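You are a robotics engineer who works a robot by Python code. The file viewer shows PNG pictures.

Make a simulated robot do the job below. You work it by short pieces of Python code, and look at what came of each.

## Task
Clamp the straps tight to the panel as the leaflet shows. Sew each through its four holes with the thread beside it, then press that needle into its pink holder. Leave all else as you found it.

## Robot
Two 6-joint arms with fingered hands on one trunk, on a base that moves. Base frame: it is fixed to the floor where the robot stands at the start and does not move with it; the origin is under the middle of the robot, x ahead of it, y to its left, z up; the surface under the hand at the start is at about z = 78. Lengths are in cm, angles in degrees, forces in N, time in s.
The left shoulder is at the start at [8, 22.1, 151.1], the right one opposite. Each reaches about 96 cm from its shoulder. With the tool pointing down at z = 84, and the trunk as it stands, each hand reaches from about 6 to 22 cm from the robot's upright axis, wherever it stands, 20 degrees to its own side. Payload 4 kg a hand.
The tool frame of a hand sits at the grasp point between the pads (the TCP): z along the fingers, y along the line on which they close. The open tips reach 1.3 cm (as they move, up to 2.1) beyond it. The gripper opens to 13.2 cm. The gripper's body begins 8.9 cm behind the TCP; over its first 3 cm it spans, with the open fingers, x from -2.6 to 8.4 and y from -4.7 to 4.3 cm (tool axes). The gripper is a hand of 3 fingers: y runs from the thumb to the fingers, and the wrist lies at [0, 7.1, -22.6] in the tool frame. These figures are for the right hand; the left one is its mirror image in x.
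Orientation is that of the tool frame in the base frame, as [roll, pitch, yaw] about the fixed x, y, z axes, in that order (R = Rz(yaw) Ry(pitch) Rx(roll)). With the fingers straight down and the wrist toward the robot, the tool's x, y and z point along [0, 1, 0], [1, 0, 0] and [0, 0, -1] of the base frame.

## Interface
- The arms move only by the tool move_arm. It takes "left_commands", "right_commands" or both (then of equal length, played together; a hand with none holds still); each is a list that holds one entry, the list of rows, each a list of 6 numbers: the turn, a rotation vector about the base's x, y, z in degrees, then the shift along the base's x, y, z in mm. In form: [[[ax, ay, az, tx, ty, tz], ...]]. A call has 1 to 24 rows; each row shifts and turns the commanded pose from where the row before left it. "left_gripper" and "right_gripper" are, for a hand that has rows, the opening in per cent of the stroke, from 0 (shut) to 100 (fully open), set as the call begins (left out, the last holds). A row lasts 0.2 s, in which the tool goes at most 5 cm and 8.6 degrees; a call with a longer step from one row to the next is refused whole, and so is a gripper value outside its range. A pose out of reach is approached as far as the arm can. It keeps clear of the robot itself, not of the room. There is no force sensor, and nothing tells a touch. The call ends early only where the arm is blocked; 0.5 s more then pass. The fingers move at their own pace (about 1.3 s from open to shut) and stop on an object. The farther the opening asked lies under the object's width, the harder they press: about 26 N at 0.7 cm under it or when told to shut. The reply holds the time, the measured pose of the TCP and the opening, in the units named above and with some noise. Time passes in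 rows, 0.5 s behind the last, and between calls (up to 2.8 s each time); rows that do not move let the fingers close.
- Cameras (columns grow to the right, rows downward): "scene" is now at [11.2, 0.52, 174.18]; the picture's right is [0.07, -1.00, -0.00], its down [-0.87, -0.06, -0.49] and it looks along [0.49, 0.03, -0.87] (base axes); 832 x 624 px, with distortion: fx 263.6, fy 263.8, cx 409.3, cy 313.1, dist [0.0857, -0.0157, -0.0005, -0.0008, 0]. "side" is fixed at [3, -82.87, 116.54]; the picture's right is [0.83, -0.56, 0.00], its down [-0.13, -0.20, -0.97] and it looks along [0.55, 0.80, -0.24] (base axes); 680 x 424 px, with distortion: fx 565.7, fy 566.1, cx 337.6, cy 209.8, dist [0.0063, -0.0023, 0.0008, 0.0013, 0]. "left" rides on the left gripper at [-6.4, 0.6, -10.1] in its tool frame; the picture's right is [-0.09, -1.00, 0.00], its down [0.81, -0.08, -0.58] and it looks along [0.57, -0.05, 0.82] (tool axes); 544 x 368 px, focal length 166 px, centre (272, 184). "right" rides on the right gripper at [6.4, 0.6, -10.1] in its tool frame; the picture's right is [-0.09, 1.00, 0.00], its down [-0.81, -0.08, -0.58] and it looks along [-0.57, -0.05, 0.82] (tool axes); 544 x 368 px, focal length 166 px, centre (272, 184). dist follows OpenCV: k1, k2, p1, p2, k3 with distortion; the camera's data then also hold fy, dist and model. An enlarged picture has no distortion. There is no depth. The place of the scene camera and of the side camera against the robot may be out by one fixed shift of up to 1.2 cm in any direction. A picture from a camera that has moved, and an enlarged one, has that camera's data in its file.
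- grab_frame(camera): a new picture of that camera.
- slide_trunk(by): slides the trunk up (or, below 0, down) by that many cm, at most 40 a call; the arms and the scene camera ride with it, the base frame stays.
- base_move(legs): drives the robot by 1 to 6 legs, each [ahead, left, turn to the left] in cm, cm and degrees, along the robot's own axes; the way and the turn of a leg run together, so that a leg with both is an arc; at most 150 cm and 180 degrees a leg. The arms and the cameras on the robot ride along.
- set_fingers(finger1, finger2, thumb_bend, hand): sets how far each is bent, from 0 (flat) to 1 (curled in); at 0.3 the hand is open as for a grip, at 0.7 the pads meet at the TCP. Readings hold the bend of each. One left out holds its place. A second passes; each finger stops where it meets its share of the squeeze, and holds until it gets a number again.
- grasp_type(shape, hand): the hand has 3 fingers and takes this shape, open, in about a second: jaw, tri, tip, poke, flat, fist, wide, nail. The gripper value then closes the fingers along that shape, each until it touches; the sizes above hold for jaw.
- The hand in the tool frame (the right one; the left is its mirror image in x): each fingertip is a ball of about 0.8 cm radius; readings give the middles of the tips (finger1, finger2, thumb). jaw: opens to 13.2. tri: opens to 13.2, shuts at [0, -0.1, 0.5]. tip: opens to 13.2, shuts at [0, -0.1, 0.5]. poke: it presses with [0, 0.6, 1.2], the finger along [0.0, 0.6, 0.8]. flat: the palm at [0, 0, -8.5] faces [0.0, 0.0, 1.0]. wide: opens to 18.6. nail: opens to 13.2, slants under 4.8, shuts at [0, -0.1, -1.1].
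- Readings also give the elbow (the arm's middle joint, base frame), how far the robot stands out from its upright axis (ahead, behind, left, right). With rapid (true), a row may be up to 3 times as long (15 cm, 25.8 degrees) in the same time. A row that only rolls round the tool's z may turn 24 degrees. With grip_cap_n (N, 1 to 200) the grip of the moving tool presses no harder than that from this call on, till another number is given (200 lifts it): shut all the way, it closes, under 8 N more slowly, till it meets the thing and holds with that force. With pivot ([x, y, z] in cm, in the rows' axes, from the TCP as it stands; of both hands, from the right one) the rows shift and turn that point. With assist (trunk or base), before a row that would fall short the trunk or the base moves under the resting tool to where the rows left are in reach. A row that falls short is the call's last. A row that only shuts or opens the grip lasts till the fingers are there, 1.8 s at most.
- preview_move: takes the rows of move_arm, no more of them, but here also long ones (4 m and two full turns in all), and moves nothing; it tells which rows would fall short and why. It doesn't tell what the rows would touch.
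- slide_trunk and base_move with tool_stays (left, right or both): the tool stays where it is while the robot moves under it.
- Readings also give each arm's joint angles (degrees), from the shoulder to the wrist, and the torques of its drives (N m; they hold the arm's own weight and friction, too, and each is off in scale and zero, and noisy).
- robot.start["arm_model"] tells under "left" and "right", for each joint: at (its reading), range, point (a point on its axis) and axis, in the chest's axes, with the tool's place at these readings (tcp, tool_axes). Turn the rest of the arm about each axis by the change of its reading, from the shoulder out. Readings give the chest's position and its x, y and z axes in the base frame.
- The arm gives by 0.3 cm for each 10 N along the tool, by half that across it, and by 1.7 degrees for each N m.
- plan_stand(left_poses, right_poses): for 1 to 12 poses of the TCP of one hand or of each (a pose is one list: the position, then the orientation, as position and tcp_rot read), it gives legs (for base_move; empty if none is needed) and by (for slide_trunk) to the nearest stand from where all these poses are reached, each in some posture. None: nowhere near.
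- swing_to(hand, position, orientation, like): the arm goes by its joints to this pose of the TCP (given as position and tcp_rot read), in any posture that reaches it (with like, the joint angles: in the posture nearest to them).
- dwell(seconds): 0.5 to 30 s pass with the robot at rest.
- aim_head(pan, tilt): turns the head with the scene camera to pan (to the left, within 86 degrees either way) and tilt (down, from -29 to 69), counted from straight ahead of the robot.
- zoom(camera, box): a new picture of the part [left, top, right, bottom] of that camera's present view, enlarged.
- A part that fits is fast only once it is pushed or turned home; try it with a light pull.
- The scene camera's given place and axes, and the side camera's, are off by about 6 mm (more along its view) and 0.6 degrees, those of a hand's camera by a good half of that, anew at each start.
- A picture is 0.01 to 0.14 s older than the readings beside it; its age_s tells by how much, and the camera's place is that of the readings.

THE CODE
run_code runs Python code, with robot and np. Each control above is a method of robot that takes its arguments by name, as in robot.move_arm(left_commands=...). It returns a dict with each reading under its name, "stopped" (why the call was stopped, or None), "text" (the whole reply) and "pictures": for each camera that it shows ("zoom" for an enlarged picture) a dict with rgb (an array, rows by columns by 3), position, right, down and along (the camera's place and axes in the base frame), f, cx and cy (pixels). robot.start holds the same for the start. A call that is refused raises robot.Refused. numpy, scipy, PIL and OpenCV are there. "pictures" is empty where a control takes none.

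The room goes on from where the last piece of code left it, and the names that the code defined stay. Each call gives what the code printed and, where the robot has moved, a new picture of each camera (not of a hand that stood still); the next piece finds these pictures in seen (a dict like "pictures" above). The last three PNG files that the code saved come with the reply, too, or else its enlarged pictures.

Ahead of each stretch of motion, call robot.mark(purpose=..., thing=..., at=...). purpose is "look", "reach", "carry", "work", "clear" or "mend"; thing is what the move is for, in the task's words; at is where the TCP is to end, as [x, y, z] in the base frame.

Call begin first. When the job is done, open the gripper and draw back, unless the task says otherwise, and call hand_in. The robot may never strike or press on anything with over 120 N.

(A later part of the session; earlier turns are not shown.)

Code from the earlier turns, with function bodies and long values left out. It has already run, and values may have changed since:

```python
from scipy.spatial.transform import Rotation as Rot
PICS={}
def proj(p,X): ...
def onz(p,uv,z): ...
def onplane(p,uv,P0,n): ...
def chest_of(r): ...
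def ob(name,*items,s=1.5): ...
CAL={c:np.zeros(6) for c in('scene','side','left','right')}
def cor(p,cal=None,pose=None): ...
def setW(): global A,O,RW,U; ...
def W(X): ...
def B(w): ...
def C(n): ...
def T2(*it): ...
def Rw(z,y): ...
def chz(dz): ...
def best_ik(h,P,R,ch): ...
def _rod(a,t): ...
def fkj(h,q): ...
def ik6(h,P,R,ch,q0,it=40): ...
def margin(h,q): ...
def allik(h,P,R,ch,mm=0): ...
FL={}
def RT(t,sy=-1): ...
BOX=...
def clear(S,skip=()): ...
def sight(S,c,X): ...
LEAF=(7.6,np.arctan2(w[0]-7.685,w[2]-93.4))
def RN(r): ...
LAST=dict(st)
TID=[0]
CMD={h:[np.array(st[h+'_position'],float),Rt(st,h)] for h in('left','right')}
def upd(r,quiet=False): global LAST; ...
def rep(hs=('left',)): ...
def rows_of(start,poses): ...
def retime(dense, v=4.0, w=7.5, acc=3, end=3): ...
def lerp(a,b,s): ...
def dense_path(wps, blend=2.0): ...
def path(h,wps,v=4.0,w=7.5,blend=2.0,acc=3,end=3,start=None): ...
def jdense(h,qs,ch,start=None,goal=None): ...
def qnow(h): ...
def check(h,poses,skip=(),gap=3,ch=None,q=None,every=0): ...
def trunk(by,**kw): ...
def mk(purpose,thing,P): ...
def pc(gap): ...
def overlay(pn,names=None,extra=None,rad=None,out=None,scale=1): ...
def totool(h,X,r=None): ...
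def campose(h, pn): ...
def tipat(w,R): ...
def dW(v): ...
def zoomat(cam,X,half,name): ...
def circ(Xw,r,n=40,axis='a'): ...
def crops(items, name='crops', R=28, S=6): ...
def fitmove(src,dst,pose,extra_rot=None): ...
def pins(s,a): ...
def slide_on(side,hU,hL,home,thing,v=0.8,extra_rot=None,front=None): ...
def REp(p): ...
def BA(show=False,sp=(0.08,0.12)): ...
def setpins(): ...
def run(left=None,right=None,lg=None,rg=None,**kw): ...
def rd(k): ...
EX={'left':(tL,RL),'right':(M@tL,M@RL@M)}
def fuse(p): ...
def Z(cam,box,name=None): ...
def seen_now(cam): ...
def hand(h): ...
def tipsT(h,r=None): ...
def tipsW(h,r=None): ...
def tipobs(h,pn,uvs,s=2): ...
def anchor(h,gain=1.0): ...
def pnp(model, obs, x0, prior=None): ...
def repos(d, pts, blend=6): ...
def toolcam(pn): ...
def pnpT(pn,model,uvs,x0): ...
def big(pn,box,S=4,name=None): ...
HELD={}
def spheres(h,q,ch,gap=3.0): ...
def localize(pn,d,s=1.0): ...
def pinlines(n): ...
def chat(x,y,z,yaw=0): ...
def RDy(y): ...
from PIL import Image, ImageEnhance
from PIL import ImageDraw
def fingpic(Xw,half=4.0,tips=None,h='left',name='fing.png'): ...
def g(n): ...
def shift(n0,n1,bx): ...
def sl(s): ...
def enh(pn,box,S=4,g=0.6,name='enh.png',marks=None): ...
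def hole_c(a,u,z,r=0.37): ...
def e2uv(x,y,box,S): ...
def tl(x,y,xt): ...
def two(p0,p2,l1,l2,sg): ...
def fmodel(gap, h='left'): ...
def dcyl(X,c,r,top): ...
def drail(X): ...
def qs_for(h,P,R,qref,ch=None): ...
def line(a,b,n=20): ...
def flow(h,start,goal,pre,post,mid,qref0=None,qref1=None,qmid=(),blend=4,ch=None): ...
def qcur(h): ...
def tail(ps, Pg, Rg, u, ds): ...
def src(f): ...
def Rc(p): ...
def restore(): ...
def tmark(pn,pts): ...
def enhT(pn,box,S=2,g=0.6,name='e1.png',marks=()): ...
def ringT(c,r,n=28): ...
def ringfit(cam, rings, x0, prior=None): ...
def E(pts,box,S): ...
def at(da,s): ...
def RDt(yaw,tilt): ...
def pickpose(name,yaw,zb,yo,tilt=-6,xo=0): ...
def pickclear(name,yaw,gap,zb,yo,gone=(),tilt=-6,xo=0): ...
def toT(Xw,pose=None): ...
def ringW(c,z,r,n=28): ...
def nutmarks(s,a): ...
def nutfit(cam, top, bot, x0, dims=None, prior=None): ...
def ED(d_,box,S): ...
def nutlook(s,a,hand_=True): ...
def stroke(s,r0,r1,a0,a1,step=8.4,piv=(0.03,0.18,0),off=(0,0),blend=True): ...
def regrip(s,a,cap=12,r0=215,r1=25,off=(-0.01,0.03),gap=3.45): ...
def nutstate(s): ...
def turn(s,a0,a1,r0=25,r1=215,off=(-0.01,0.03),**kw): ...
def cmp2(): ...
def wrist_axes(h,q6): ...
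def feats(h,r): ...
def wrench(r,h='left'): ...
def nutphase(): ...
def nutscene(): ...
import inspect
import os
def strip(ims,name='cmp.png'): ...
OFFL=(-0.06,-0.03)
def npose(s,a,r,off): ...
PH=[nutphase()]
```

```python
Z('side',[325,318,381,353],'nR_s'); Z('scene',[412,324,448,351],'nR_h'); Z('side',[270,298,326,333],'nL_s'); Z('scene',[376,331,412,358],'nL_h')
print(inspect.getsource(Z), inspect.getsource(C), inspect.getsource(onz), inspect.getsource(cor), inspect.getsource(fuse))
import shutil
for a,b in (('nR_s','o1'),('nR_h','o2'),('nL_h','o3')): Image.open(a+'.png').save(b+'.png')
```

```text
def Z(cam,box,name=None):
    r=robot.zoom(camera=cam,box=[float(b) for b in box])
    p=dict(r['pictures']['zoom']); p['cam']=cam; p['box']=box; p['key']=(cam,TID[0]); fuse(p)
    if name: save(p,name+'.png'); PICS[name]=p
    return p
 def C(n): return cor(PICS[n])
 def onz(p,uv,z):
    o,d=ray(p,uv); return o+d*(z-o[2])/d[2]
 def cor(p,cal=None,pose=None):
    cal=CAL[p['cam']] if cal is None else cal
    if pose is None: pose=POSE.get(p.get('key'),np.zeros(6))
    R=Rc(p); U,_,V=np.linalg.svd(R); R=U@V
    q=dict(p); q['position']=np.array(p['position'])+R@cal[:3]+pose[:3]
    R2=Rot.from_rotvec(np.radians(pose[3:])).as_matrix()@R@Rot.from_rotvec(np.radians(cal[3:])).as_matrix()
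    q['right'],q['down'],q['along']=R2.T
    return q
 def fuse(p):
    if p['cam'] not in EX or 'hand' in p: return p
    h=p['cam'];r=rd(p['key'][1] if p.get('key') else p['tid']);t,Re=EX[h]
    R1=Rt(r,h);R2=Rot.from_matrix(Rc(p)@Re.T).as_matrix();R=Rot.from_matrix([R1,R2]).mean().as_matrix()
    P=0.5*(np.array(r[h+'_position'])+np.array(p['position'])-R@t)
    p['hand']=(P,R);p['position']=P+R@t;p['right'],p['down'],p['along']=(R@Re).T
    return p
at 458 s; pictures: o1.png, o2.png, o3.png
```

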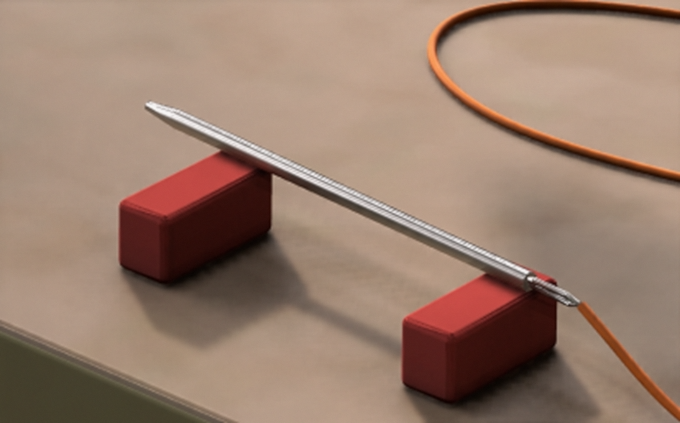

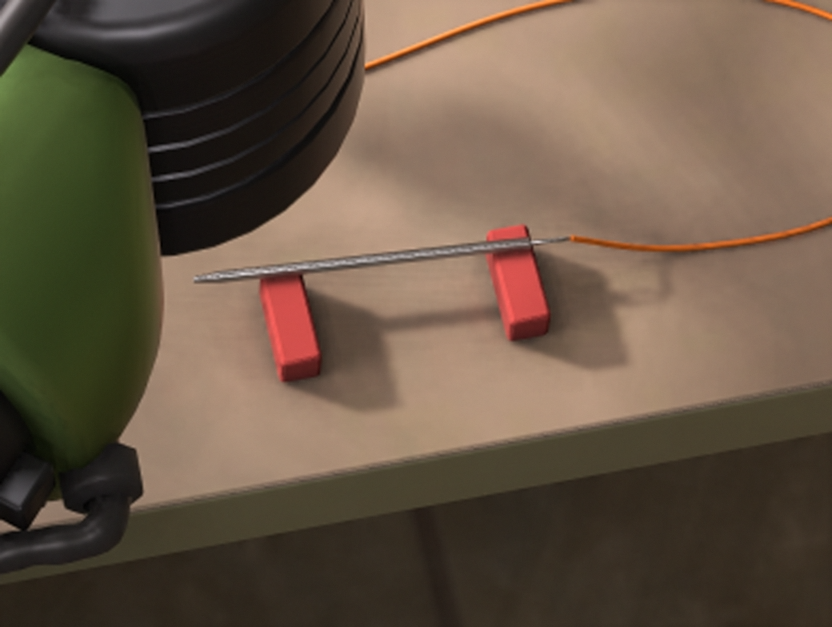

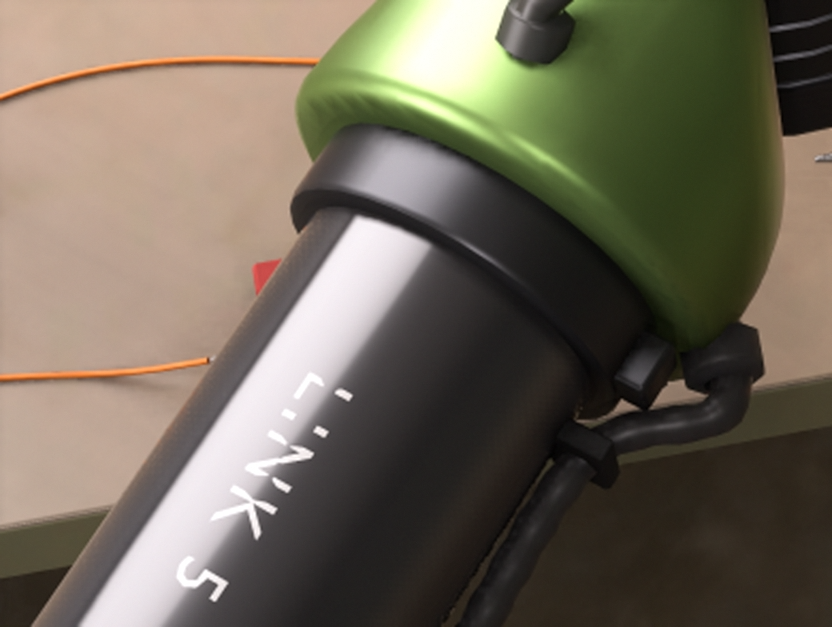

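```python
np.set_printoptions(precision=2,suppress=True)
for nm,s,h in (('tip',(146,105),(194,279)),('eye',(580,304),(573,239)),('shaft end',(533,281),(531,243)),('b1 top near-left',(120,202),(279,366)),('b1 top near-right',(164,216),(320,359)),('b2 top near-left',(403,319),(510,323)),('b2 top near-right',(449,335),(549,316)),('b2 top far-right',(556,279),(527,226)),('b2 bottom near right',(448,403),(547,333))):
    print(nm,T2(('nR_s',s),('nR_h',h)))
st=robot.start['pictures']['side']['rgb']; Image.fromarray(np.asarray(st)[280:380,250:440]).resize((190*5,500),Image.BICUBIC).save('o1.png')
now=robot.grab_frame(camera='side')['pictures']['side']['rgb']; Image.fromarray(np.asarray(now)[280:380,250:440]).resize((190*5,500),Image.BICUBIC).save('o2.png')
Image.open('nL_s.png').save('o3.png')
```

```text
tip (array([-25.21,  -2.28,  79.  ]), array([0., 0.]))
eye (array([-25.73,  -9.5 ,  79.02]), array([0.02, 0.02]))
shaft end (array([-25.64,  -8.71,  79.  ]), array([0.03, 0.03]))
b1 top near-left (array([-27.12,  -3.54,  78.8 ]), array([0.05, 0.05]))
b1 top near-right (array([-27.18,  -4.31,  78.9 ]), array([0.04, 0.04]))
b2 top near-left (array([-27.1 ,  -7.97,  78.81]), array([0.03, 0.03]))
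b2 top near-right (array([-27.14,  -8.71,  78.89]), array([0.02, 0.02]))
b2 top far-right (array([-25.23,  -8.74,  78.88]), array([0.03, 0.03]))
b2 bottom near right (array([-27.14,  -8.73,  78.04]), array([0., 0.]))
at 458 s; pictures: o1.png, o2.png, o3.png
```

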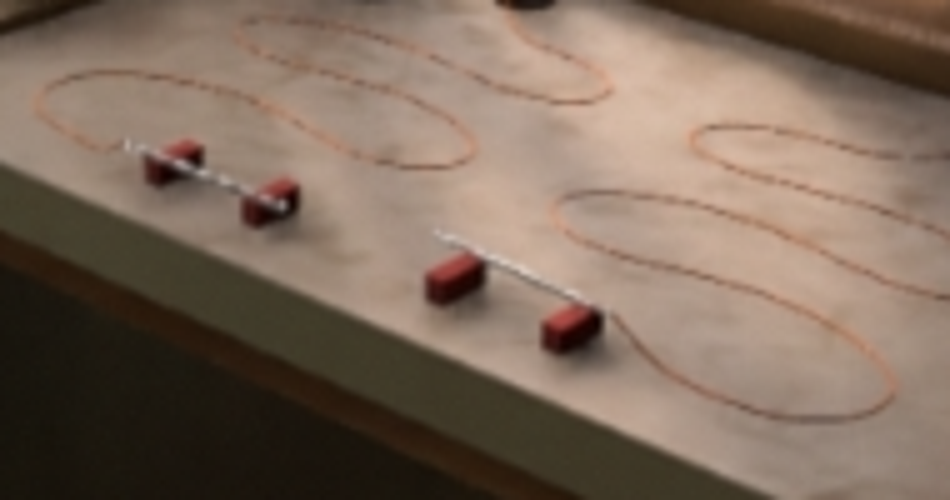

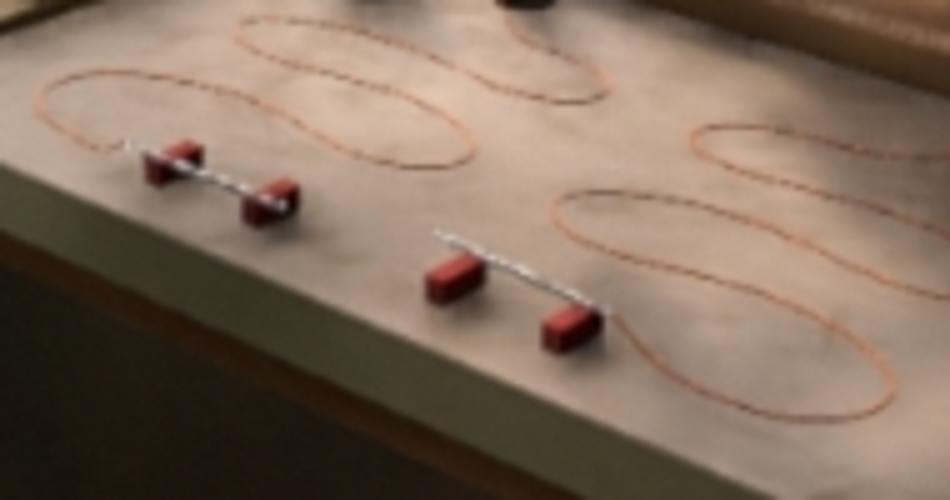

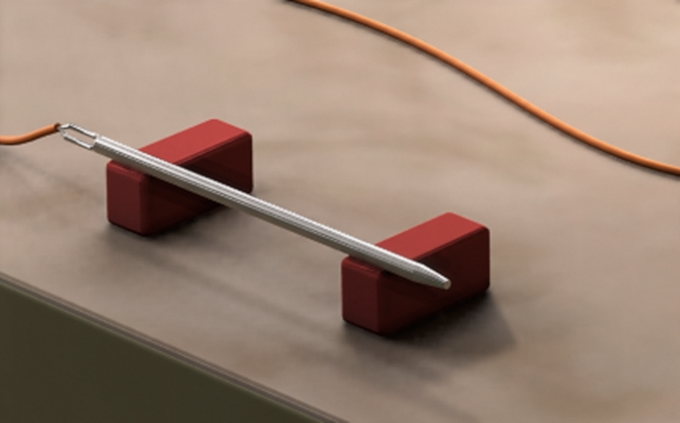

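```python
for k in ('robot x, y, heading','stands out','chest position','chest axes','trunk travel left (down, up)','left_elbow','right_elbow'): print(k,LAST[k])
print(W(LAST['chest position']), W([0,-19.5,0]), FL, LEAF, HELD)
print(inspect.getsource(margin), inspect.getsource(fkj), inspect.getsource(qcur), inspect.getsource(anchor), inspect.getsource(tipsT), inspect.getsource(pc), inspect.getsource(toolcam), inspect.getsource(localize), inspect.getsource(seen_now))
print(CAL, EX)
for h in ('left','right'):
    print(h,[ (j['point'],j['axis'],j['range']) for j in robot.start['arm_model'][h]['joints']] if 'joints' in robot.start['arm_model'][h] else robot.start['arm_model'][h])
for nm,s in (('tip',(447,285)),('eye',(60,128)),('shaft end',(97,144)),('b2 nl',(107,163)),('b2 nr',(143,176)),('b2 fr',(252,134)),('b1 nl',(342,259)),('b1 nr',(383,273)),('b1 fr',(490,227))):
    print(nm,W(onz(C('nL_s'),s,79.0 if nm in('tip','eye','shaft end') else 78.86)))
```

```text
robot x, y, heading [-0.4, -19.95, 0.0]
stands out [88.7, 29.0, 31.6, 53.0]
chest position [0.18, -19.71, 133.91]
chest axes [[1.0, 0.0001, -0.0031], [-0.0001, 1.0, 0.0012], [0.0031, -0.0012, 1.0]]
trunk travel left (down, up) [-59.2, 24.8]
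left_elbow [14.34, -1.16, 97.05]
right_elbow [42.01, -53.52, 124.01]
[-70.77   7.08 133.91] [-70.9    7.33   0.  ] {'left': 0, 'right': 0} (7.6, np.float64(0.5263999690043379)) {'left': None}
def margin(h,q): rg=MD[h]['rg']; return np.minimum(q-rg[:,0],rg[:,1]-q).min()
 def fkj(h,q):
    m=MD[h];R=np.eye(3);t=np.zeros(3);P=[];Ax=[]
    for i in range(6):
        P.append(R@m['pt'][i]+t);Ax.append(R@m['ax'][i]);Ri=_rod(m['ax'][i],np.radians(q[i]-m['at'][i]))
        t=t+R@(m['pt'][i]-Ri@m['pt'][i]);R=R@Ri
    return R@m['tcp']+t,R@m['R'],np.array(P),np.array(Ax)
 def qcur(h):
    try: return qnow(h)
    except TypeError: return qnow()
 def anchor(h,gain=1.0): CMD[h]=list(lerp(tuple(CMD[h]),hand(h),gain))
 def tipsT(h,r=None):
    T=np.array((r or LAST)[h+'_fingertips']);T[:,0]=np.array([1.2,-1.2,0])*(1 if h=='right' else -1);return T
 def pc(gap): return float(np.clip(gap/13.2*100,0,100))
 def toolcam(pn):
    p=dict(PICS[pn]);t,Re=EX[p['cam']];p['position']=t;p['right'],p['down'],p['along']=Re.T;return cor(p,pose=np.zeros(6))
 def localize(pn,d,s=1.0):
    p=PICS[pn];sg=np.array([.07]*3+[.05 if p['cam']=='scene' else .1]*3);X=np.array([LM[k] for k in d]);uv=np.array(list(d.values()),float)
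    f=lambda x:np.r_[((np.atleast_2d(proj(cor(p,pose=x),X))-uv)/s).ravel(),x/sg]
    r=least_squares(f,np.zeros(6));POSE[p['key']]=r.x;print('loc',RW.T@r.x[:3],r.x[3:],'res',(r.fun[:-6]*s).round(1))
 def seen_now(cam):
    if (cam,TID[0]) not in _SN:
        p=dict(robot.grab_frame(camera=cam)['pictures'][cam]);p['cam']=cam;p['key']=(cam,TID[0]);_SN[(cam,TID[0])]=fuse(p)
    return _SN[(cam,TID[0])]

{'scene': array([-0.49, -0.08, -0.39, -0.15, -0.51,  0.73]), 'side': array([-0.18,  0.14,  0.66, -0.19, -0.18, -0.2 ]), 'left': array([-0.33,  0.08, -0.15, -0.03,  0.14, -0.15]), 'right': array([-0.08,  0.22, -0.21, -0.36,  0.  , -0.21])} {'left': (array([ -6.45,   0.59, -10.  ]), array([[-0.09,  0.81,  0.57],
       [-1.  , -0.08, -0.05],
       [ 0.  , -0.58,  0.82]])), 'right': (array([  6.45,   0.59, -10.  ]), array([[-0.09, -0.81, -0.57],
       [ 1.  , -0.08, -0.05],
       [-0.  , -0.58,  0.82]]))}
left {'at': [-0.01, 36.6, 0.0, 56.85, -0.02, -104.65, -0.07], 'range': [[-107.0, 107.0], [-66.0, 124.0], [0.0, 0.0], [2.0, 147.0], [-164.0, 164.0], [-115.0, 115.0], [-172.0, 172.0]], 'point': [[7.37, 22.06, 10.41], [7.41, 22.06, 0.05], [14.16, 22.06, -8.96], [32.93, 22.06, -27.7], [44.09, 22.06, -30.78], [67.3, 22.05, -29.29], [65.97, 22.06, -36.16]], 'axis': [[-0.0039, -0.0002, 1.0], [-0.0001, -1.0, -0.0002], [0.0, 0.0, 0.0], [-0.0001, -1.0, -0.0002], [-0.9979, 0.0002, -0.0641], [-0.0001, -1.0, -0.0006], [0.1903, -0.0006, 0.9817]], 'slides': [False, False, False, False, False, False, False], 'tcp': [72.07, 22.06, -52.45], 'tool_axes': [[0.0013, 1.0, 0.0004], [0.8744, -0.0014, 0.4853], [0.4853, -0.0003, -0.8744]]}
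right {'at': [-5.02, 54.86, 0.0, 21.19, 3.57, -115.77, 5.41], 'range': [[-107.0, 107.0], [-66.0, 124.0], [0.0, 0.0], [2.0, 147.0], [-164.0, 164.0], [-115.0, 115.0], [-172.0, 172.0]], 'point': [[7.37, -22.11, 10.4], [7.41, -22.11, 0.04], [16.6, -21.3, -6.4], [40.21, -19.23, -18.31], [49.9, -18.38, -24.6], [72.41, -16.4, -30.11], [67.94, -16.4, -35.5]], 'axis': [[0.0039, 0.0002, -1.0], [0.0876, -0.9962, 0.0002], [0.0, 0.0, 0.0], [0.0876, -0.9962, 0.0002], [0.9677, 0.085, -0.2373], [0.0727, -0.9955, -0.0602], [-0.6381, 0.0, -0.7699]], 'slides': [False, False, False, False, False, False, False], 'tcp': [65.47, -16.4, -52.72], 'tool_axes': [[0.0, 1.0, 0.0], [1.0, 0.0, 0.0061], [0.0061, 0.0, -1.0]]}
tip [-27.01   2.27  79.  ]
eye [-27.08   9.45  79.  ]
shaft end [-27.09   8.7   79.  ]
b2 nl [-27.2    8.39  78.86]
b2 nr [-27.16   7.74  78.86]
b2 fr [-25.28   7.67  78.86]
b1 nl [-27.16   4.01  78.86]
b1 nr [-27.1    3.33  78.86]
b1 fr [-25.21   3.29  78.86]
at 458 s; pictures: none, as the robot has not moved
```

```python
def RS(t,sx=1,lean=0):
    # tool z from above, tilted t deg (t>0: hand comes from the left); tool x = sx*a; lean>0 tips the hand's back toward +a
    z=np.array([0,-np.sin(np.radians(t)),-np.cos(np.radians(t))]); x=np.array([sx,0,0.]); y=np.cross(z,x)
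    R=np.array([x,y,z]).T
    if lean:
        ax=np.cross(-z,[1,0,0]); R=Rot.from_rotvec(ax*np.radians(lean)).as_matrix()@R
    return RW@R
def chW(a,u,z,hd=0):
    P=B([a,u,z]); return chat(P[0],P[1],z,13.79+hd)
def best(h,w,R,ch):
    s=allik(h,B(w),R,ch)
    if not s: return None
    return [(round(float(margin(h,q))),q.round().astype(int).tolist()) for q in s]
cur=chest_of(LAST)
for nm,ch in (('cur',cur),('cur145',chat(0.18,-19.7,145)),('c-62,0,134',chW(-62,0,134)),('c-62,0,145',chW(-62,0,145)),('c-55,0,145',chW(-55,0,145)),('c-55,0,155',chW(-55,0,155))):
    print(nm)
    print('  Lpick',best('left',[-27,6.9,79.6],RDy(180),ch))
    for t in (30,60,90): print('  Lfront',t,best('left',[-3.3,6,98.3],RS(t),ch))
    for t in (0,-20,-40): print('  Rback',t,best('right',[2.2,6,98.3],RS(t),ch))
    print('  Lhold',best('left',[-9.25,15.5,84.5],RN(0),ch))
```

```text
cur
  Lpick [(31, [-26, -10, 116, -25, -75, -141]), (9, [-26, -10, 116, 155, 75, 39])]
  Lfront 30 None
  Lfront 60 [(2, [9, 32, 85, 22, -113, -76]), (2, [9, 32, 85, -158, 113, 104])]
  Lfront 90 [(16, [16, 28, 73, 51, -99, -83]), (16, [16, 28, 73, -129, 99, 97])]
  Rback 0 None
  Rback -20 None
  Rback -40 None
  Lhold [(51, [5, -14, 90, 113, -34, -26]), (18, [5, -14, 90, -67, 34, 154])]
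cur145
  Lpick [(40, [-26, -10, 97, -29, -58, -132]), (13, [-26, -10, 97, 151, 58, 48])]
  Lfront 30 [(6, [-2, 32, 74, -10, -109, -77])]
  Lfront 60 [(18, [9, 28, 72, 20, -97, -82]), (4, [9, 28, 72, -160, 97, 98])]
  Lfront 90 [(29, [16, 29, 52, 50, -86, -98]), (29, [16, 29, 52, -130, 86, 82])]
  Rback 0 None
  Rback -20 None
  Rback -40 None
  Lhold [(30, [5, -4, 59, 134, -46, -54]), (46, [5, -4, 59, -46, 46, 126])]
c-62,0,134
  Lpick [(24, [-37, -19, 123, -24, -72, -143]), (8, [-37, -19, 123, 156, 72, 37])]
  Lfront 30 None
  Lfront 60 None
  Lfront 90 [(10, [7, 22, 82, 52, -105, -84]), (11, [7, 22, 82, -128, 104, 96])]
  Rback 0 [(17, [-20, 43, 74, 38, -98, 122]), (17, [-20, 43, 74, -142, 98, -58])]
  Rback -20 [(24, [-14, 37, 77, 57, -91, 118]), (24, [-14, 37, 77, -123, 91, -62])]
  Rback -40 [(30, [-8, 33, 74, 78, -85, 108]), (30, [-8, 33, 74, -102, 85, -72])]
  Lhold [(46, [1, -20, 94, 107, -44, -23]), (15, [1, -20, 94, -73, 44, 157])]
c-62,0,145
  Lpick [(38, [-37, -19, 105, -28, -55, -134]), (12, [-37, -19, 105, 152, 55, 46])]
  Lfront 30 [(2, [-12, 25, 86, -11, -113, -82])]
  Lfront 60 [(12, [0, 21, 82, 21, -103, -85]), (5, [0, 21, 82, -159, 103, 95])]
  Lfront 90 [(22, [7, 22, 63, 50, -93, -98]), (22, [7, 22, 63, -130, 93, 82])]
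  Rback 0 [(29, [-20, 38, 63, 37, -86, 113]), (21, [-20, 38, 63, -143, 86, -67])]
  Rback -20 [(33, [-14, 34, 64, 58, -82, 104]), (33, [-14, 34, 64, -122, 82, -76])]
  Rback -40 [(33, [-8, 32, 57, 80, -82, 91]), (33, [-8, 32, 57, -100, 82, -89])]
  Lhold [(40, [1, -10, 65, 124, -52, -47]), (39, [1, -10, 65, -56, 52, 133])]
c-55,0,145
  Lpick [(37, [-49, -26, 110, -34, -59, -120]), (18, [-49, -26, 110, 146, 59, 60])]
  Lfront 30 None
  Lfront 60 [(8, [0, 10, 97, 21, -107, -84]), (5, [0, 10, 97, -159, 107, 96])]
  Lfront 90 [(18, [8, 10, 80, 50, -97, -95]), (18, [8, 10, 80, -130, 97, 85])]
  Rback 0 [(24, [-23, 27, 82, 36, -91, 119]), (20, [-23, 27, 82, -144, 91, -61])]
  Rback -20 [(30, [-15, 22, 83, 57, -85, 111]), (30, [-15, 22, 83, -123, 85, -69])]
  Rback -40 [(33, [-9, 19, 77, 79, -82, 98]), (33, [-9, 19, 77, -101, 82, -82])]
  Lhold [(40, [2, -20, 72, 124, -54, -49]), (41, [2, -20, 72, -56, 54, 131])]
c-55,0,155
  Lpick [(45, [-49, -21, 89, -41, -47, -108]), (25, [-49, -21, 89, 139, 47, 72])]
  Lfront 30 [(13, [-14, 11, 89, -10, -102, -78])]
  Lfront 60 [(24, [0, 9, 82, 20, -91, -89]), (4, [0, 9, 82, -160, 91, 91])]
  Lfront 90 [(31, [8, 15, 56, 50, -84, -110]), (31, [8, 15, 56, -130, 84, 70])]
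  Rback 0 [(37, [-23, 26, 67, 37, -78, 110]), (21, [-23, 26, 67, -143, 78, -70])]
  Rback -20 [(39, [-15, 22, 67, 59, -76, 97]), (39, [-15, 22, 67, -121, 76, -83])]
  Rback -40 [(36, [-9, 22, 56, 82, -79, 80]), (36, [-9, 22, 56, -98, 79, -100])]
  Lhold None
at 458 s; pictures: none, as the robot has not moved
```

```python
from scipy import ndimage as ndi
def blobs(pn,X,rad=0.45,thr=0.55):
    p=C(pn); g=np.asarray(PICS[pn]['rgb']).astype(float).mean(2); c=proj(p,X); r=rad*p['f']/((X-p['position'])@p['along'])
    yy,xx=np.mgrid[:g.shape[0],:g.shape[1]]; m=(xx-c[0])**2+(yy-c[1])**2<(1.3*r)**2
    bg=np.percentile(g[m],80); lo=g[m].min(); d=(g<bg-0.25*(bg-lo))&m
    lab,n=ndi.label(d); k=np.argmax(ndi.sum(d,lab,range(1,n+1)))+1; d=ndi.binary_fill_holes(lab==k)
    return np.array([xx[d].mean(),yy[d].mean()]),d.sum(),np.array([xx[d],yy[d]]).T
HOLE={}
for s,u0 in (('L',6),('R',-6)):
    zoomat('side',B([-1,u0,98.35]),2.5,'h_s'+s); zoomat('scene',B([-1,u0,98.35]),2.5,'h_h'+s)
    for du in (0.9,-0.9):
        for z in (99.25,97.45):
            X=B([-1,u0+du,z]); a,na,pa=blobs('h_s'+s,X); b,nb,pb=blobs('h_h'+s,X)
            w,e=T2(('h_s'+s,a),('h_h'+s,b))
            ws=W(onplane(C('h_s'+s),a,B([-1,0,0]),A)); wh=W(onplane(C('h_h'+s),b,B([-1,0,0]),A))
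            pts=np.array([W(onplane(C('h_s'+s),q,B([-1,0,0]),A)) for q in pa[::3]])
            print(s,du,z,w,e,'| side',ws[1:],'scene',wh[1:],'dia',(4*pts[:,1:].std(0)).round(2))
Image.open('h_sL.png').save('o1.png');Image.open('h_hL.png').save('o2.png');Image.open('h_sR.png').save('o3.png')
```

```text
L 0.9 99.25 [-1.    6.73 99.27] [0. 0.] | side [ 6.73 99.27] scene [ 6.73 99.26] dia [0.54 0.5 ]
L 0.9 97.45 [-1.    6.76 97.47] [0.01 0.01] | side [ 6.76 97.47] scene [ 6.77 97.46] dia [0.53 0.52]
L -0.9 99.25 [-0.99  4.94 99.23] [0.01 0.01] | side [ 4.92 99.24] scene [ 4.94 99.23] dia [0.54 0.52]
L -0.9 97.45 [-0.99  4.96 97.43] [0. 0.] | side [ 4.95 97.44] scene [ 4.97 97.44] dia [0.54 0.51]
R 0.9 99.25 [-0.95 -4.89 99.23] [0.01 0.01] | side [-4.94 99.25] scene [-4.88 99.27] dia [0.53 0.51]
R 0.9 97.45 [-0.95 -4.94 97.43] [0.01 0.01] | side [-4.97 97.45] scene [-4.92 97.47] dia [0.53 0.51]
R -0.9 99.25 [-0.93 -6.69 99.27] [0.01 0.01] | side [-6.74 99.29] scene [-6.67 99.32] dia [0.53 0.52]
R -0.9 97.45 [-0.94 -6.73 97.47] [0.01 0.01] | side [-6.78 97.49] scene [-6.71 97.52] dia [0.54 0.52]
at 458 s; pictures: o1.png, o2.png, o3.png
```

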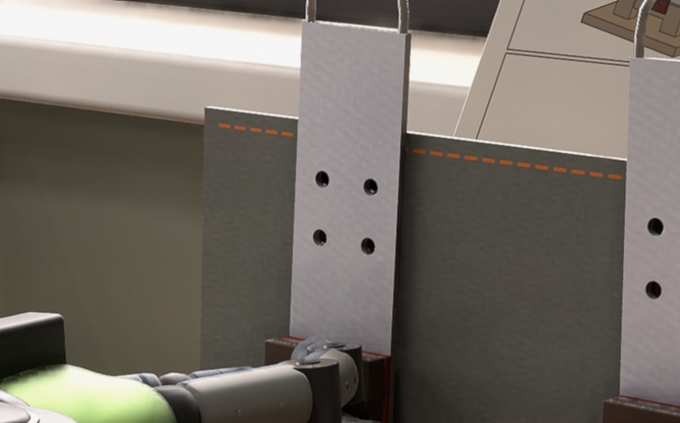

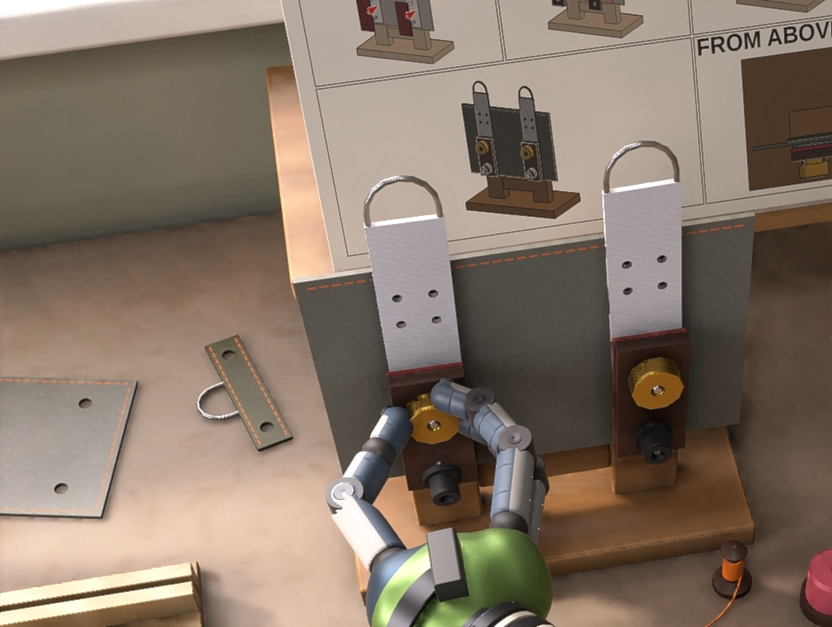

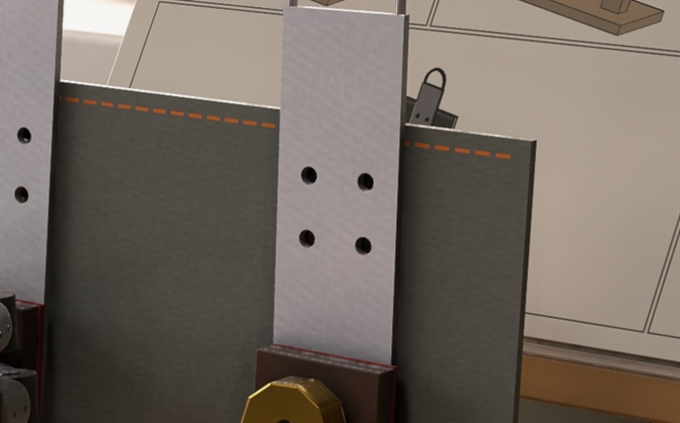

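```python
print(list(PICS.keys()))
def crop(pn,X,half,S=None,g=0.5):
    p=C(pn); c=proj(p,X); r=half*p['f']/((X-p['position'])@p['along']); H,Wd=PICS[pn]['rgb'].shape[:2]
    box=[int(max(0,c[0]-r)),int(max(0,c[1]-r)),int(min(Wd,c[0]+r)),int(min(H,c[1]+r))]
    a=np.asarray(PICS[pn]['rgb']).astype(float)[box[1]:box[3],box[0]:box[2]]/255; a=(a-a.min())/(np.percentile(a,99.5)-a.min()); a=(np.clip(a,0,1)**g*255).astype(np.uint8)
    return Image.fromarray(a).resize((520,520),Image.BICUBIC)
zoomat('left',B([-1,5.85,98.35]),1.8,'h_lL'); zoomat('left',B([-1,-5.85,98.35]),1.8,'h_lR')
strip([crop('h_sL',B([-1,5.85,98.35]),1.5),crop('h_hL',B([-1,5.85,98.35]),1.5),crop('h_lL',B([-1,5.85,98.35]),1.5),crop('h_sR',B([-1,-5.85,98.35]),1.5),crop('h_hR',B([-1,-5.85,98.35]),1.5),crop('h_lR',B([-1,-5.85,98.35]),1.5)],'o1.png')
os.remove('h_lL.png');os.remove('h_lR.png')
```

```text
['s1', 'h1', 'r1', 's2', 's3', 'h2', 's4', 's5', 'r2', 's6', 'r3', 'l3', 'h3', 's7', 'h4', 's8', 'h5', 'r4', 's9', 's10', 'h6', 's11', 'h7', 's12', 'l1', 'l2', 'l4', 'h8', 'h9', 's13', 'h10', 's14', 'l5', 's15', 'h11', 'h12', 'h13', 'h14', 'l6', 'l7', 'l8', 'a', 'b', 's', 'h', 'l', 's2_', 'l0', 'fall_h', 'fall_l', 'fall_s', 'l1_', 'tmpA', 'l2_', 'miss_l', 'fb_s', 'fb_h', 'pr', 'pl', 'fb_s2', 'fb_h2', 'lb', 's0', 'g_s', 'g_h', 'g_l', 'c0', 'cs0', 'c1', 'cs1', 'i_s', 'i_h', 'i_l', 'j_s', 'j_l', 'cap_h', 'cap_s', 'lf1', 'lf2', 'lf3', 'f_h', 'k_s', 'k_l', 'k_h', 'lf4', 'k_s2', 'k_s3', 'k_l0', 'z1', 'z2', 'z3', 'nR_s', 'nR_h', 'nL_s', 'nL_h', 'h_sL', 'h_hL', 'h_sR', 'h_hR']
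at 458 s; pictures: o1.png
```

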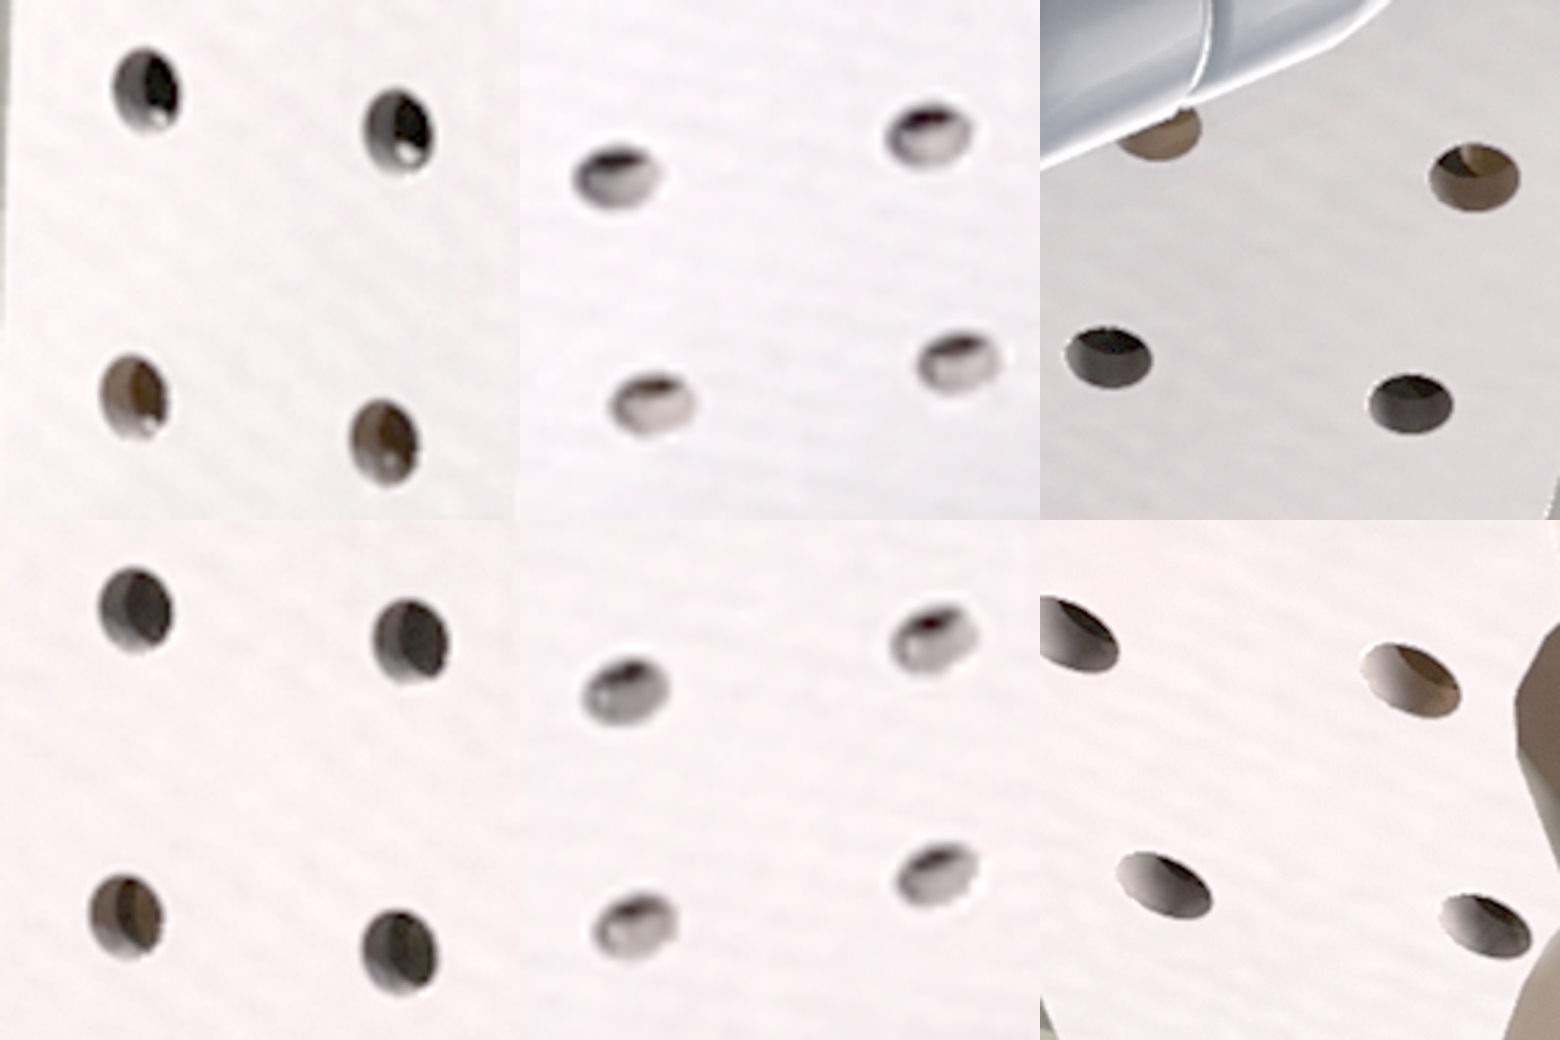

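```python
out=[]
for k,p in PICS.items():
    try: c=C(k)
    except Exception as e: continue
    for u0 in (6,-6):
        X=B([-0.5,u0,98.35]); d=(X-c['position'])@c['along']
        if d<=0: continue
        uv=proj(c,X); H,Wd=p['rgb'].shape[:2]; sc=c['f']/d
        if 2*sc<uv[0]<Wd-2*sc and 2*sc<uv[1]<H-2*sc and sc>9: out.append((k,u0,p.get('key'),round(sc)))
print(out)
ims=[]
for k,u0,key,sc in out:
    if key and key[1]<TID[0]-25:
        im=crop(k,B([-0.5,u0,98.35]),2.6,g=0.7).resize((260,260)); ImageDraw.Draw(im).text((4,4),f'{k} {u0} {key}',fill=(255,0,0)); ims.append(im)
n=len(ims); c=6; r=-(-n//c); im=Image.new('RGB',(260*c,260*r))
for i,x in enumerate(ims): im.paste(x,((i%c)*260,(i//c)*260))
im.save('o1.png')
```

```text
[('h1', 6, ('scene', 0), 29), ('r1', -6, ('right', 0), 46), ('s4', 6, ('side', 181), 29), ('s4', -6, ('side', 181), 31), ('r2', -6, ('right', 0), 23), ('s6', 6, ('scene', 181), 30), ('s6', -6, ('scene', 181), 30), ('r3', -6, ('right', 0), 62), ('s11', -6, ('side', 0), 14), ('h7', 6, ('scene', 0), 13), ('h7', -6, ('scene', 0), 13), ('s14', 6, None, 12), ('s14', -6, None, 13), ('h11', -6, ('scene', 2), 15), ('h13', 6, ('scene', 2), 24), ('h13', -6, ('scene', 2), 24), ('g_h', 6, ('scene', 82), 11), ('g_h', -6, ('scene', 82), 10), ('i_s', 6, ('side', 93), 17), ('i_s', -6, ('side', 93), 19), ('i_h', 6, ('scene', 96), 20), ('i_h', -6, ('scene', 96), 20), ('j_l', -6, ('left', 96), 21), ('f_h', 6, ('scene', 97), 20), ('f_h', -6, ('scene', 97), 19), ('k_h', 6, ('scene', 173), 20), ('k_h', -6, ('scene', 173), 20), ('h_sL', 6, ('side', 181), 33), ('h_hL', 6, ('scene', 181), 20), ('h_hL', -6, ('scene', 181), 20), ('h_sR', -6, ('side', 181), 36), ('h_hR', 6, ('scene', 181), 20), ('h_hR', -6, ('scene', 181), 20), ('h_lL', 6, ('left', 181), 56), ('h_lR', -6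, ('left', 181), 61)]
at 458 s; pictures: o1.png
```

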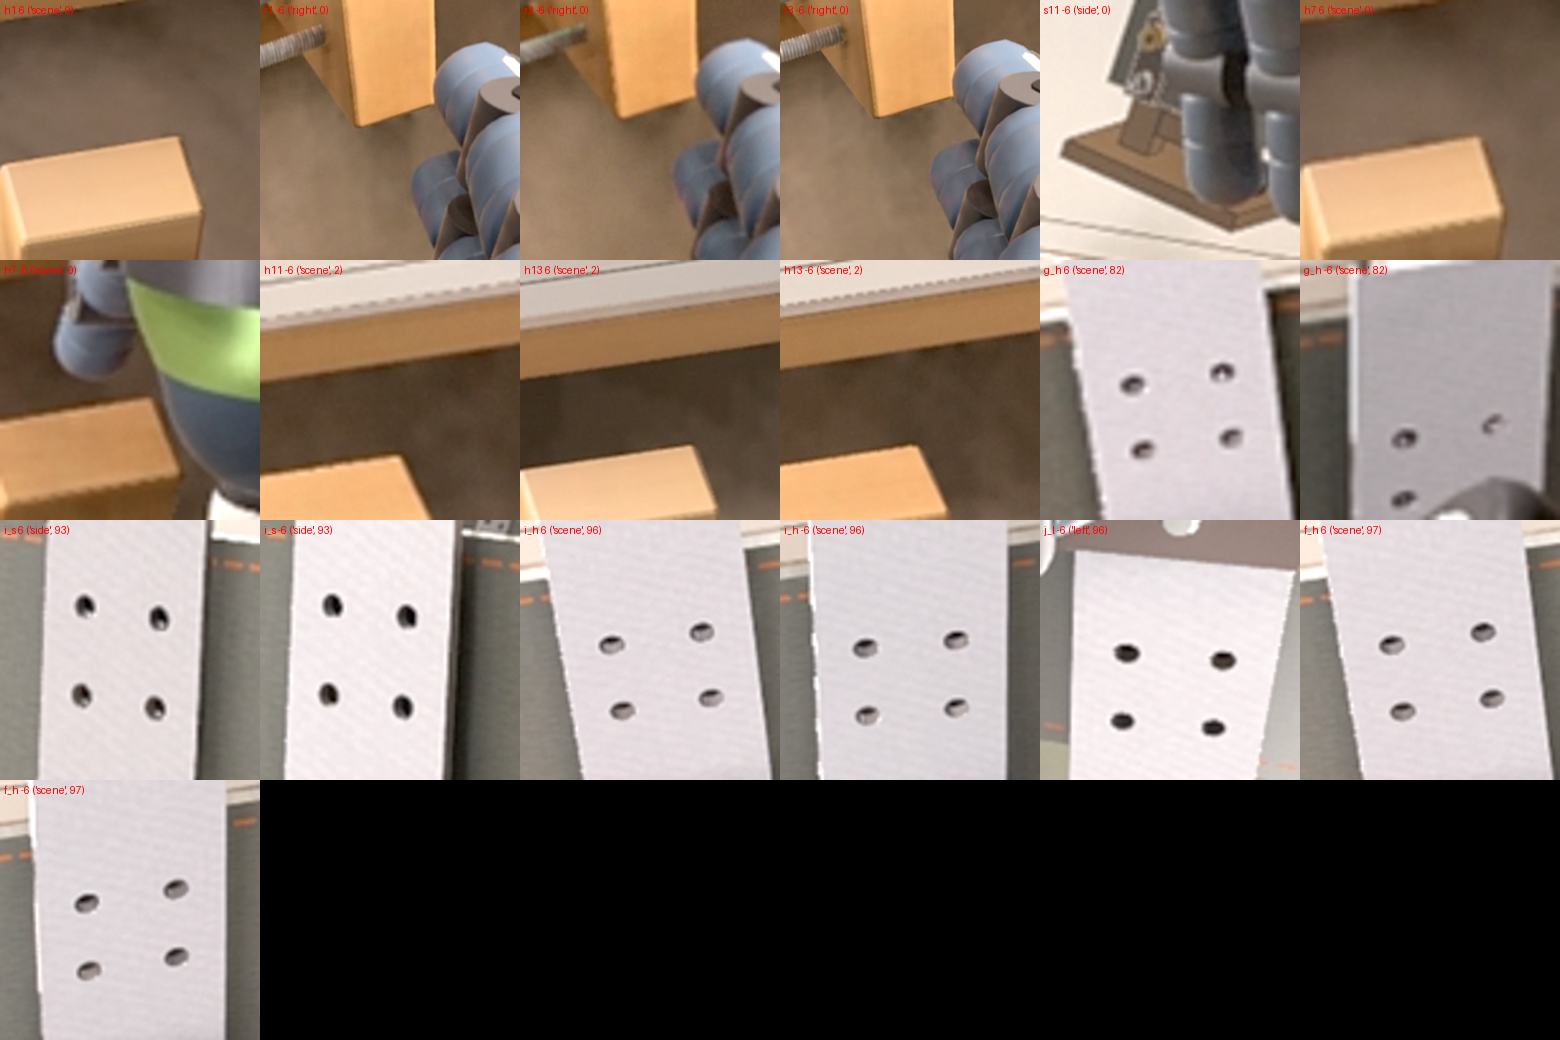

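```python
BOX['sL']=((-1.1,-0.6),(3.7,7.9),(85.8,106.9)); BOX['sR']=((-1.1,-0.6),(-7.9,-3.7),(85.8,106.9)); BOX['pan']=((-0.8,-0.4),(-10.1,10.1),(85.8,100.95))
BOX['gL']=((-0.5,-0.2),(4.05,7.95),(85.8,100.5)); BOX['gR']=((-0.5,-0.2),(-7.95,-4.05),(85.8,100.5))
BOX['redL']=((-2.05,-0.8),(4,8),(85.7,94.3)); BOX['redR']=((-2.05,-0.8),(-8.05,-4.05),(85.8,94.3))
BOX['nutL']=((-3.7,-2),(4.6,7.4),(86.6,93.9)); BOX['nutR']=((-3.7,-2),(-7.45,-4.65),(86.6,93.9))
ch=chest_of(LAST)
def camW(P,R,h='left'):
    t,Re=EX[h]; return W(P+R@t), R@Re
def inview(P,R,X,h='left'):
    t,Re=EX[h]; v=(R@Re).T@(X-(P+R@t)); return (166*v[:2]/v[2]).round()
qa=qs_for('left',*npose('L',-7,175,OFFL),qcur('left')); qb=qs_for('left',B([-27,6.9,83]),RDy(180),[-26,-10,116,-25,-75,-141])
print(qa,qb)
for s in np.linspace(0,1,11):
    p,R,_,_=fkj('left',qa+(qb-qa)*s); P=ch[0]+ch[1]@p; R=ch[1]@R
    c,_=camW(P,R); t,Re=EX['left']; v=(R@Re).T@A
    print(round(s,1),W(P),'cam',c,'+a in picture',(166*v[:2]/v[2]).round(),round(v[2],2))
```

```text
[-30.22   2.92  87.26 -86.65 -83.92   3.3 ] [ -25.58   -8.54  120.46  -24.38  -79.95 -143.27]
0.0 [-7.   6.1 92.4] cam [-17.     4.95  86.03] +a in picture [   0. -117.] 0.82
0.1 [-7.6   6.36 89.51] cam [-18.73   6.    85.29] +a in picture [  0. -70.] 0.92
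0.2 [-8.86  6.37 86.87] cam [-20.61   6.96  84.98] +a in picture [  8. -33.] 0.98
0.3 [-10.7    6.19  84.61] cam [-22.48   7.87  85.1 ] +a in picture [24. -1.] 0.99
0.4 [-12.99   5.93  82.87] cam [-24.22   8.8   85.62] +a in picture [47. 28.] 0.95
0.5 [-15.57   5.68  81.68] cam [-25.7    9.75  86.46] +a in picture [81. 55.] 0.86
0.6 [-18.27   5.55  81.06] cam [-26.84  10.7   87.55] +a in picture [131.  81.] 0.73
0.7 [-20.91   5.61  80.97] cam [-27.58  11.62  88.79] +a in picture [210. 108.] 0.57
0.8 [-23.33   5.87  81.32] cam [-27.93  12.43  90.14] +a in picture [356. 137.] 0.4
0.9 [-25.4    6.33  82.02] cam [-27.91  13.04  91.54] +a in picture [715. 171.] 0.22
1.0 [-27.    6.9  83. ] cam [-27.59  13.35  93.  ] +a in picture [3110.  238.] 0.05
at 458 s; pictures: none, as the robot has not moved
```

```python
p,R,_,_=fkj('left',qa+(qb-qa)*0.3); Rlook=ch[1]@R; Plook=B([-19.3,5.85,98.35])-Rlook@(EX['left'][0]+EX['left'][1]@CAL['left'][:3]); print(W(Plook))
s0=npose('L',-6.3,175,OFFL)
psL=path('left',[s0,(Plook,Rlook)],v=3,w=8,blend=1.5,acc=2,end=3)
check('left',psL,gap=3.55,skip=('nutL',)); print([W(p[0]).round(1) for p in psL])
NEW=chW(-63,0,148)
for t in (-15,): print(best('right',[-2,-4,124],RS(t),NEW))
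qR=qs_for('right',B([-2,-4,124]),RS(-15),[-15,35,64,53,-83,106],NEW); print(qR,qcur('right'))
dR=jdense('right',[qcur('right'),qR],ch); psR=retime(dR,v=4.5,w=8)
check('right',psR,gap=3,every=3); print(W(psR[-1][0]))
# distance between the arms
def armdist(qL,qR,ch=None,gl=3,gr=3):
    ch=ch or chest_of(LAST); a=spheres('left',qL,ch,gl); b=spheres('right',qR,ch,gr)
    D=np.linalg.norm(a[0][:,None]-b[0][None],axis=2)-a[1][:,None]-b[1][None]; i,j=np.unravel_index(D.argmin(),D.shape); return round(D[i,j],1),a[2][i],b[2][j]
print(armdist(qs_for('left',Plook,Rlook,qa),qR),armdist(qb,qR))
```

```text
[-7.32  4.48 97.8 ]
left 7 rows; ikerr 0.0 joint margin (np.float64(25.4), 6, array([-27.,   9., 109., -66., -90., -60.])) max step 13 end q [-27.   9. 109. -66. -90. -60.] 
   clear [(1.8, 'redL', 'tip', 0), (2.7, 'sL', 'tip', 0), (3.0, 'pan', 'tip', 0)]
[array([-5.2,  6.1, 92.4]), array([-6.5,  5.8, 93.4]), array([-6.7,  5.5, 94.5]), array([-6.9,  5.1, 95.6]), array([-7.1,  4.8, 96.7]), array([-7.2,  4.6, 97.4]), array([-7.3,  4.5, 97.8])]
[(4, [-6, 40, 95, 61, -111, 132]), (4, [-6, 40, 95, -119, 111, -48])]
[  -5.8    40.45   95.18   60.63 -110.71  132.19] [  19.3   69.    47.5    0.2 -105.3    5.1]
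   0 [  0.  -60.5 115.8] [  19.   69.   47.    1. -105.    8.] [(22.0, 'wall', 'tip'), (32.8, 'shelf', 'finger')]
   3 [  2.1 -52.5 114.4] [  14.   63.   57.   13. -106.   32.] [(20.3, 'wall', 'tip'), (25.4, 'shelf', 'finger')]
   6 [  1.9 -41.6 112.1] [   8.   57.   68.   27. -107.   61.] [(13.8, 'leaflet', 'tip'), (18.8, 'shelf', 'tip')]
   9 [ -1.3 -29.4 110.2] [   3.   50.   79.   40. -109.   89.] [(14.5, 'leaflet', 'tip'), (16.1, 'sR', 'finger')]
   12 [ -7.2 -18.  109.4] [  -2.   44.   89.   53. -110.  115.] [(8.8, 'sR', 'tip'), (10.8, 'pan', 'tip')]
   15 [-12.5 -11.3 109.7] [  -6.   40.   95.   61. -111.  132.] [(10.5, 'sR', 'tip'), (13.1, 'pan', 'tip')]
right 16 rows; ikerr 0.0 joint margin (np.float64(4.3), 15, array([  -6.,   40.,   95.,   61., -111.,  132.])) max step 10 end q [  -6.   40.   95.   61. -111.  132.] 
   clear [(8.7, 'sR', 'tip', 13), (10.8, 'pan', 'tip', 12), (12.4, 'gR', 'tip', 12), (12.9, 'leaflet', 'tip', 7)]
[-12.55 -11.29 109.72]
(np.float64(10.0), 'wrist', 'fore') (np.float64(14.5), 'wrist', 'elbow')
at 458 s; pictures: none, as the robot has not moved
```

```python
qR=qs_for('right',B([-3,-4,122]),RS(-15,lean=-15),[-15,35,64,53,-83,106],NEW); print(qR)
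dR=jdense('right',[qcur('right'),qR],ch); psR=retime(dR,v=4.8,w=8.4,acc=2,end=3)
check('right',psR,gap=3); print(W(psR[-1][0]),armdist(qs_for('left',Plook,Rlook,qa),qR),armdist(qb,qR))
mk('clear','left brass nut',Plook)
psL=path('left',[s0,(Plook,Rlook)],v=2,w=4.5,blend=1.5,acc=2,end=3)
run(left=[tuple(CMD['left'])]*2+psL,right=psR,lg=pc(3.55)); rep(('left','right'))
zoomat('left',B([-1,5.85,98.35]),1.6,'ax_L')
strip([crop('ax_L',B([-1,5.85,98.35]),1.5,g=0.7).resize((1000,1000),Image.BICUBIC)],'o1.png')
```

```text
[  -6.88   29.96  109.67   53.56 -103.25  124.28]
right 14 rows; ikerr 0.0 joint margin (np.float64(10.6), 0, array([  18.,   68.,   49.,    2., -104.,   10.])) max step 10 end q [  -7.   30.  110.   54. -103.  124.] 
   clear [(8.8, 'sR', 'tip', 10), (10.2, 'pan', 'tip', 10), (11.7, 'gR', 'tip', 11), (12.8, 'leaflet', 'tip', 6)]
[-13.52 -11.05 107.72] (np.float64(8.0), 'wrist', 'finger') (np.float64(15.3), 'wrist', 'elbow')
left t 462.6 W [-7.19  4.32 98.04] meas-cmd [ 0.13 -0.16  0.24] [0.1 0.2 0.4] gap 3.5 q [-28.   9. 109. -67. -91. -61.]
right t 462.6 W [-13.23 -10.82 107.93] meas-cmd [0.29 0.23 0.21] [-0.  -0.2 -0. ] gap 2.93 q [  -7.   30.  110.   54. -103.  125.]
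at 463 s; pictures: scene, right, left, side, ax_L.png, o1.png
```

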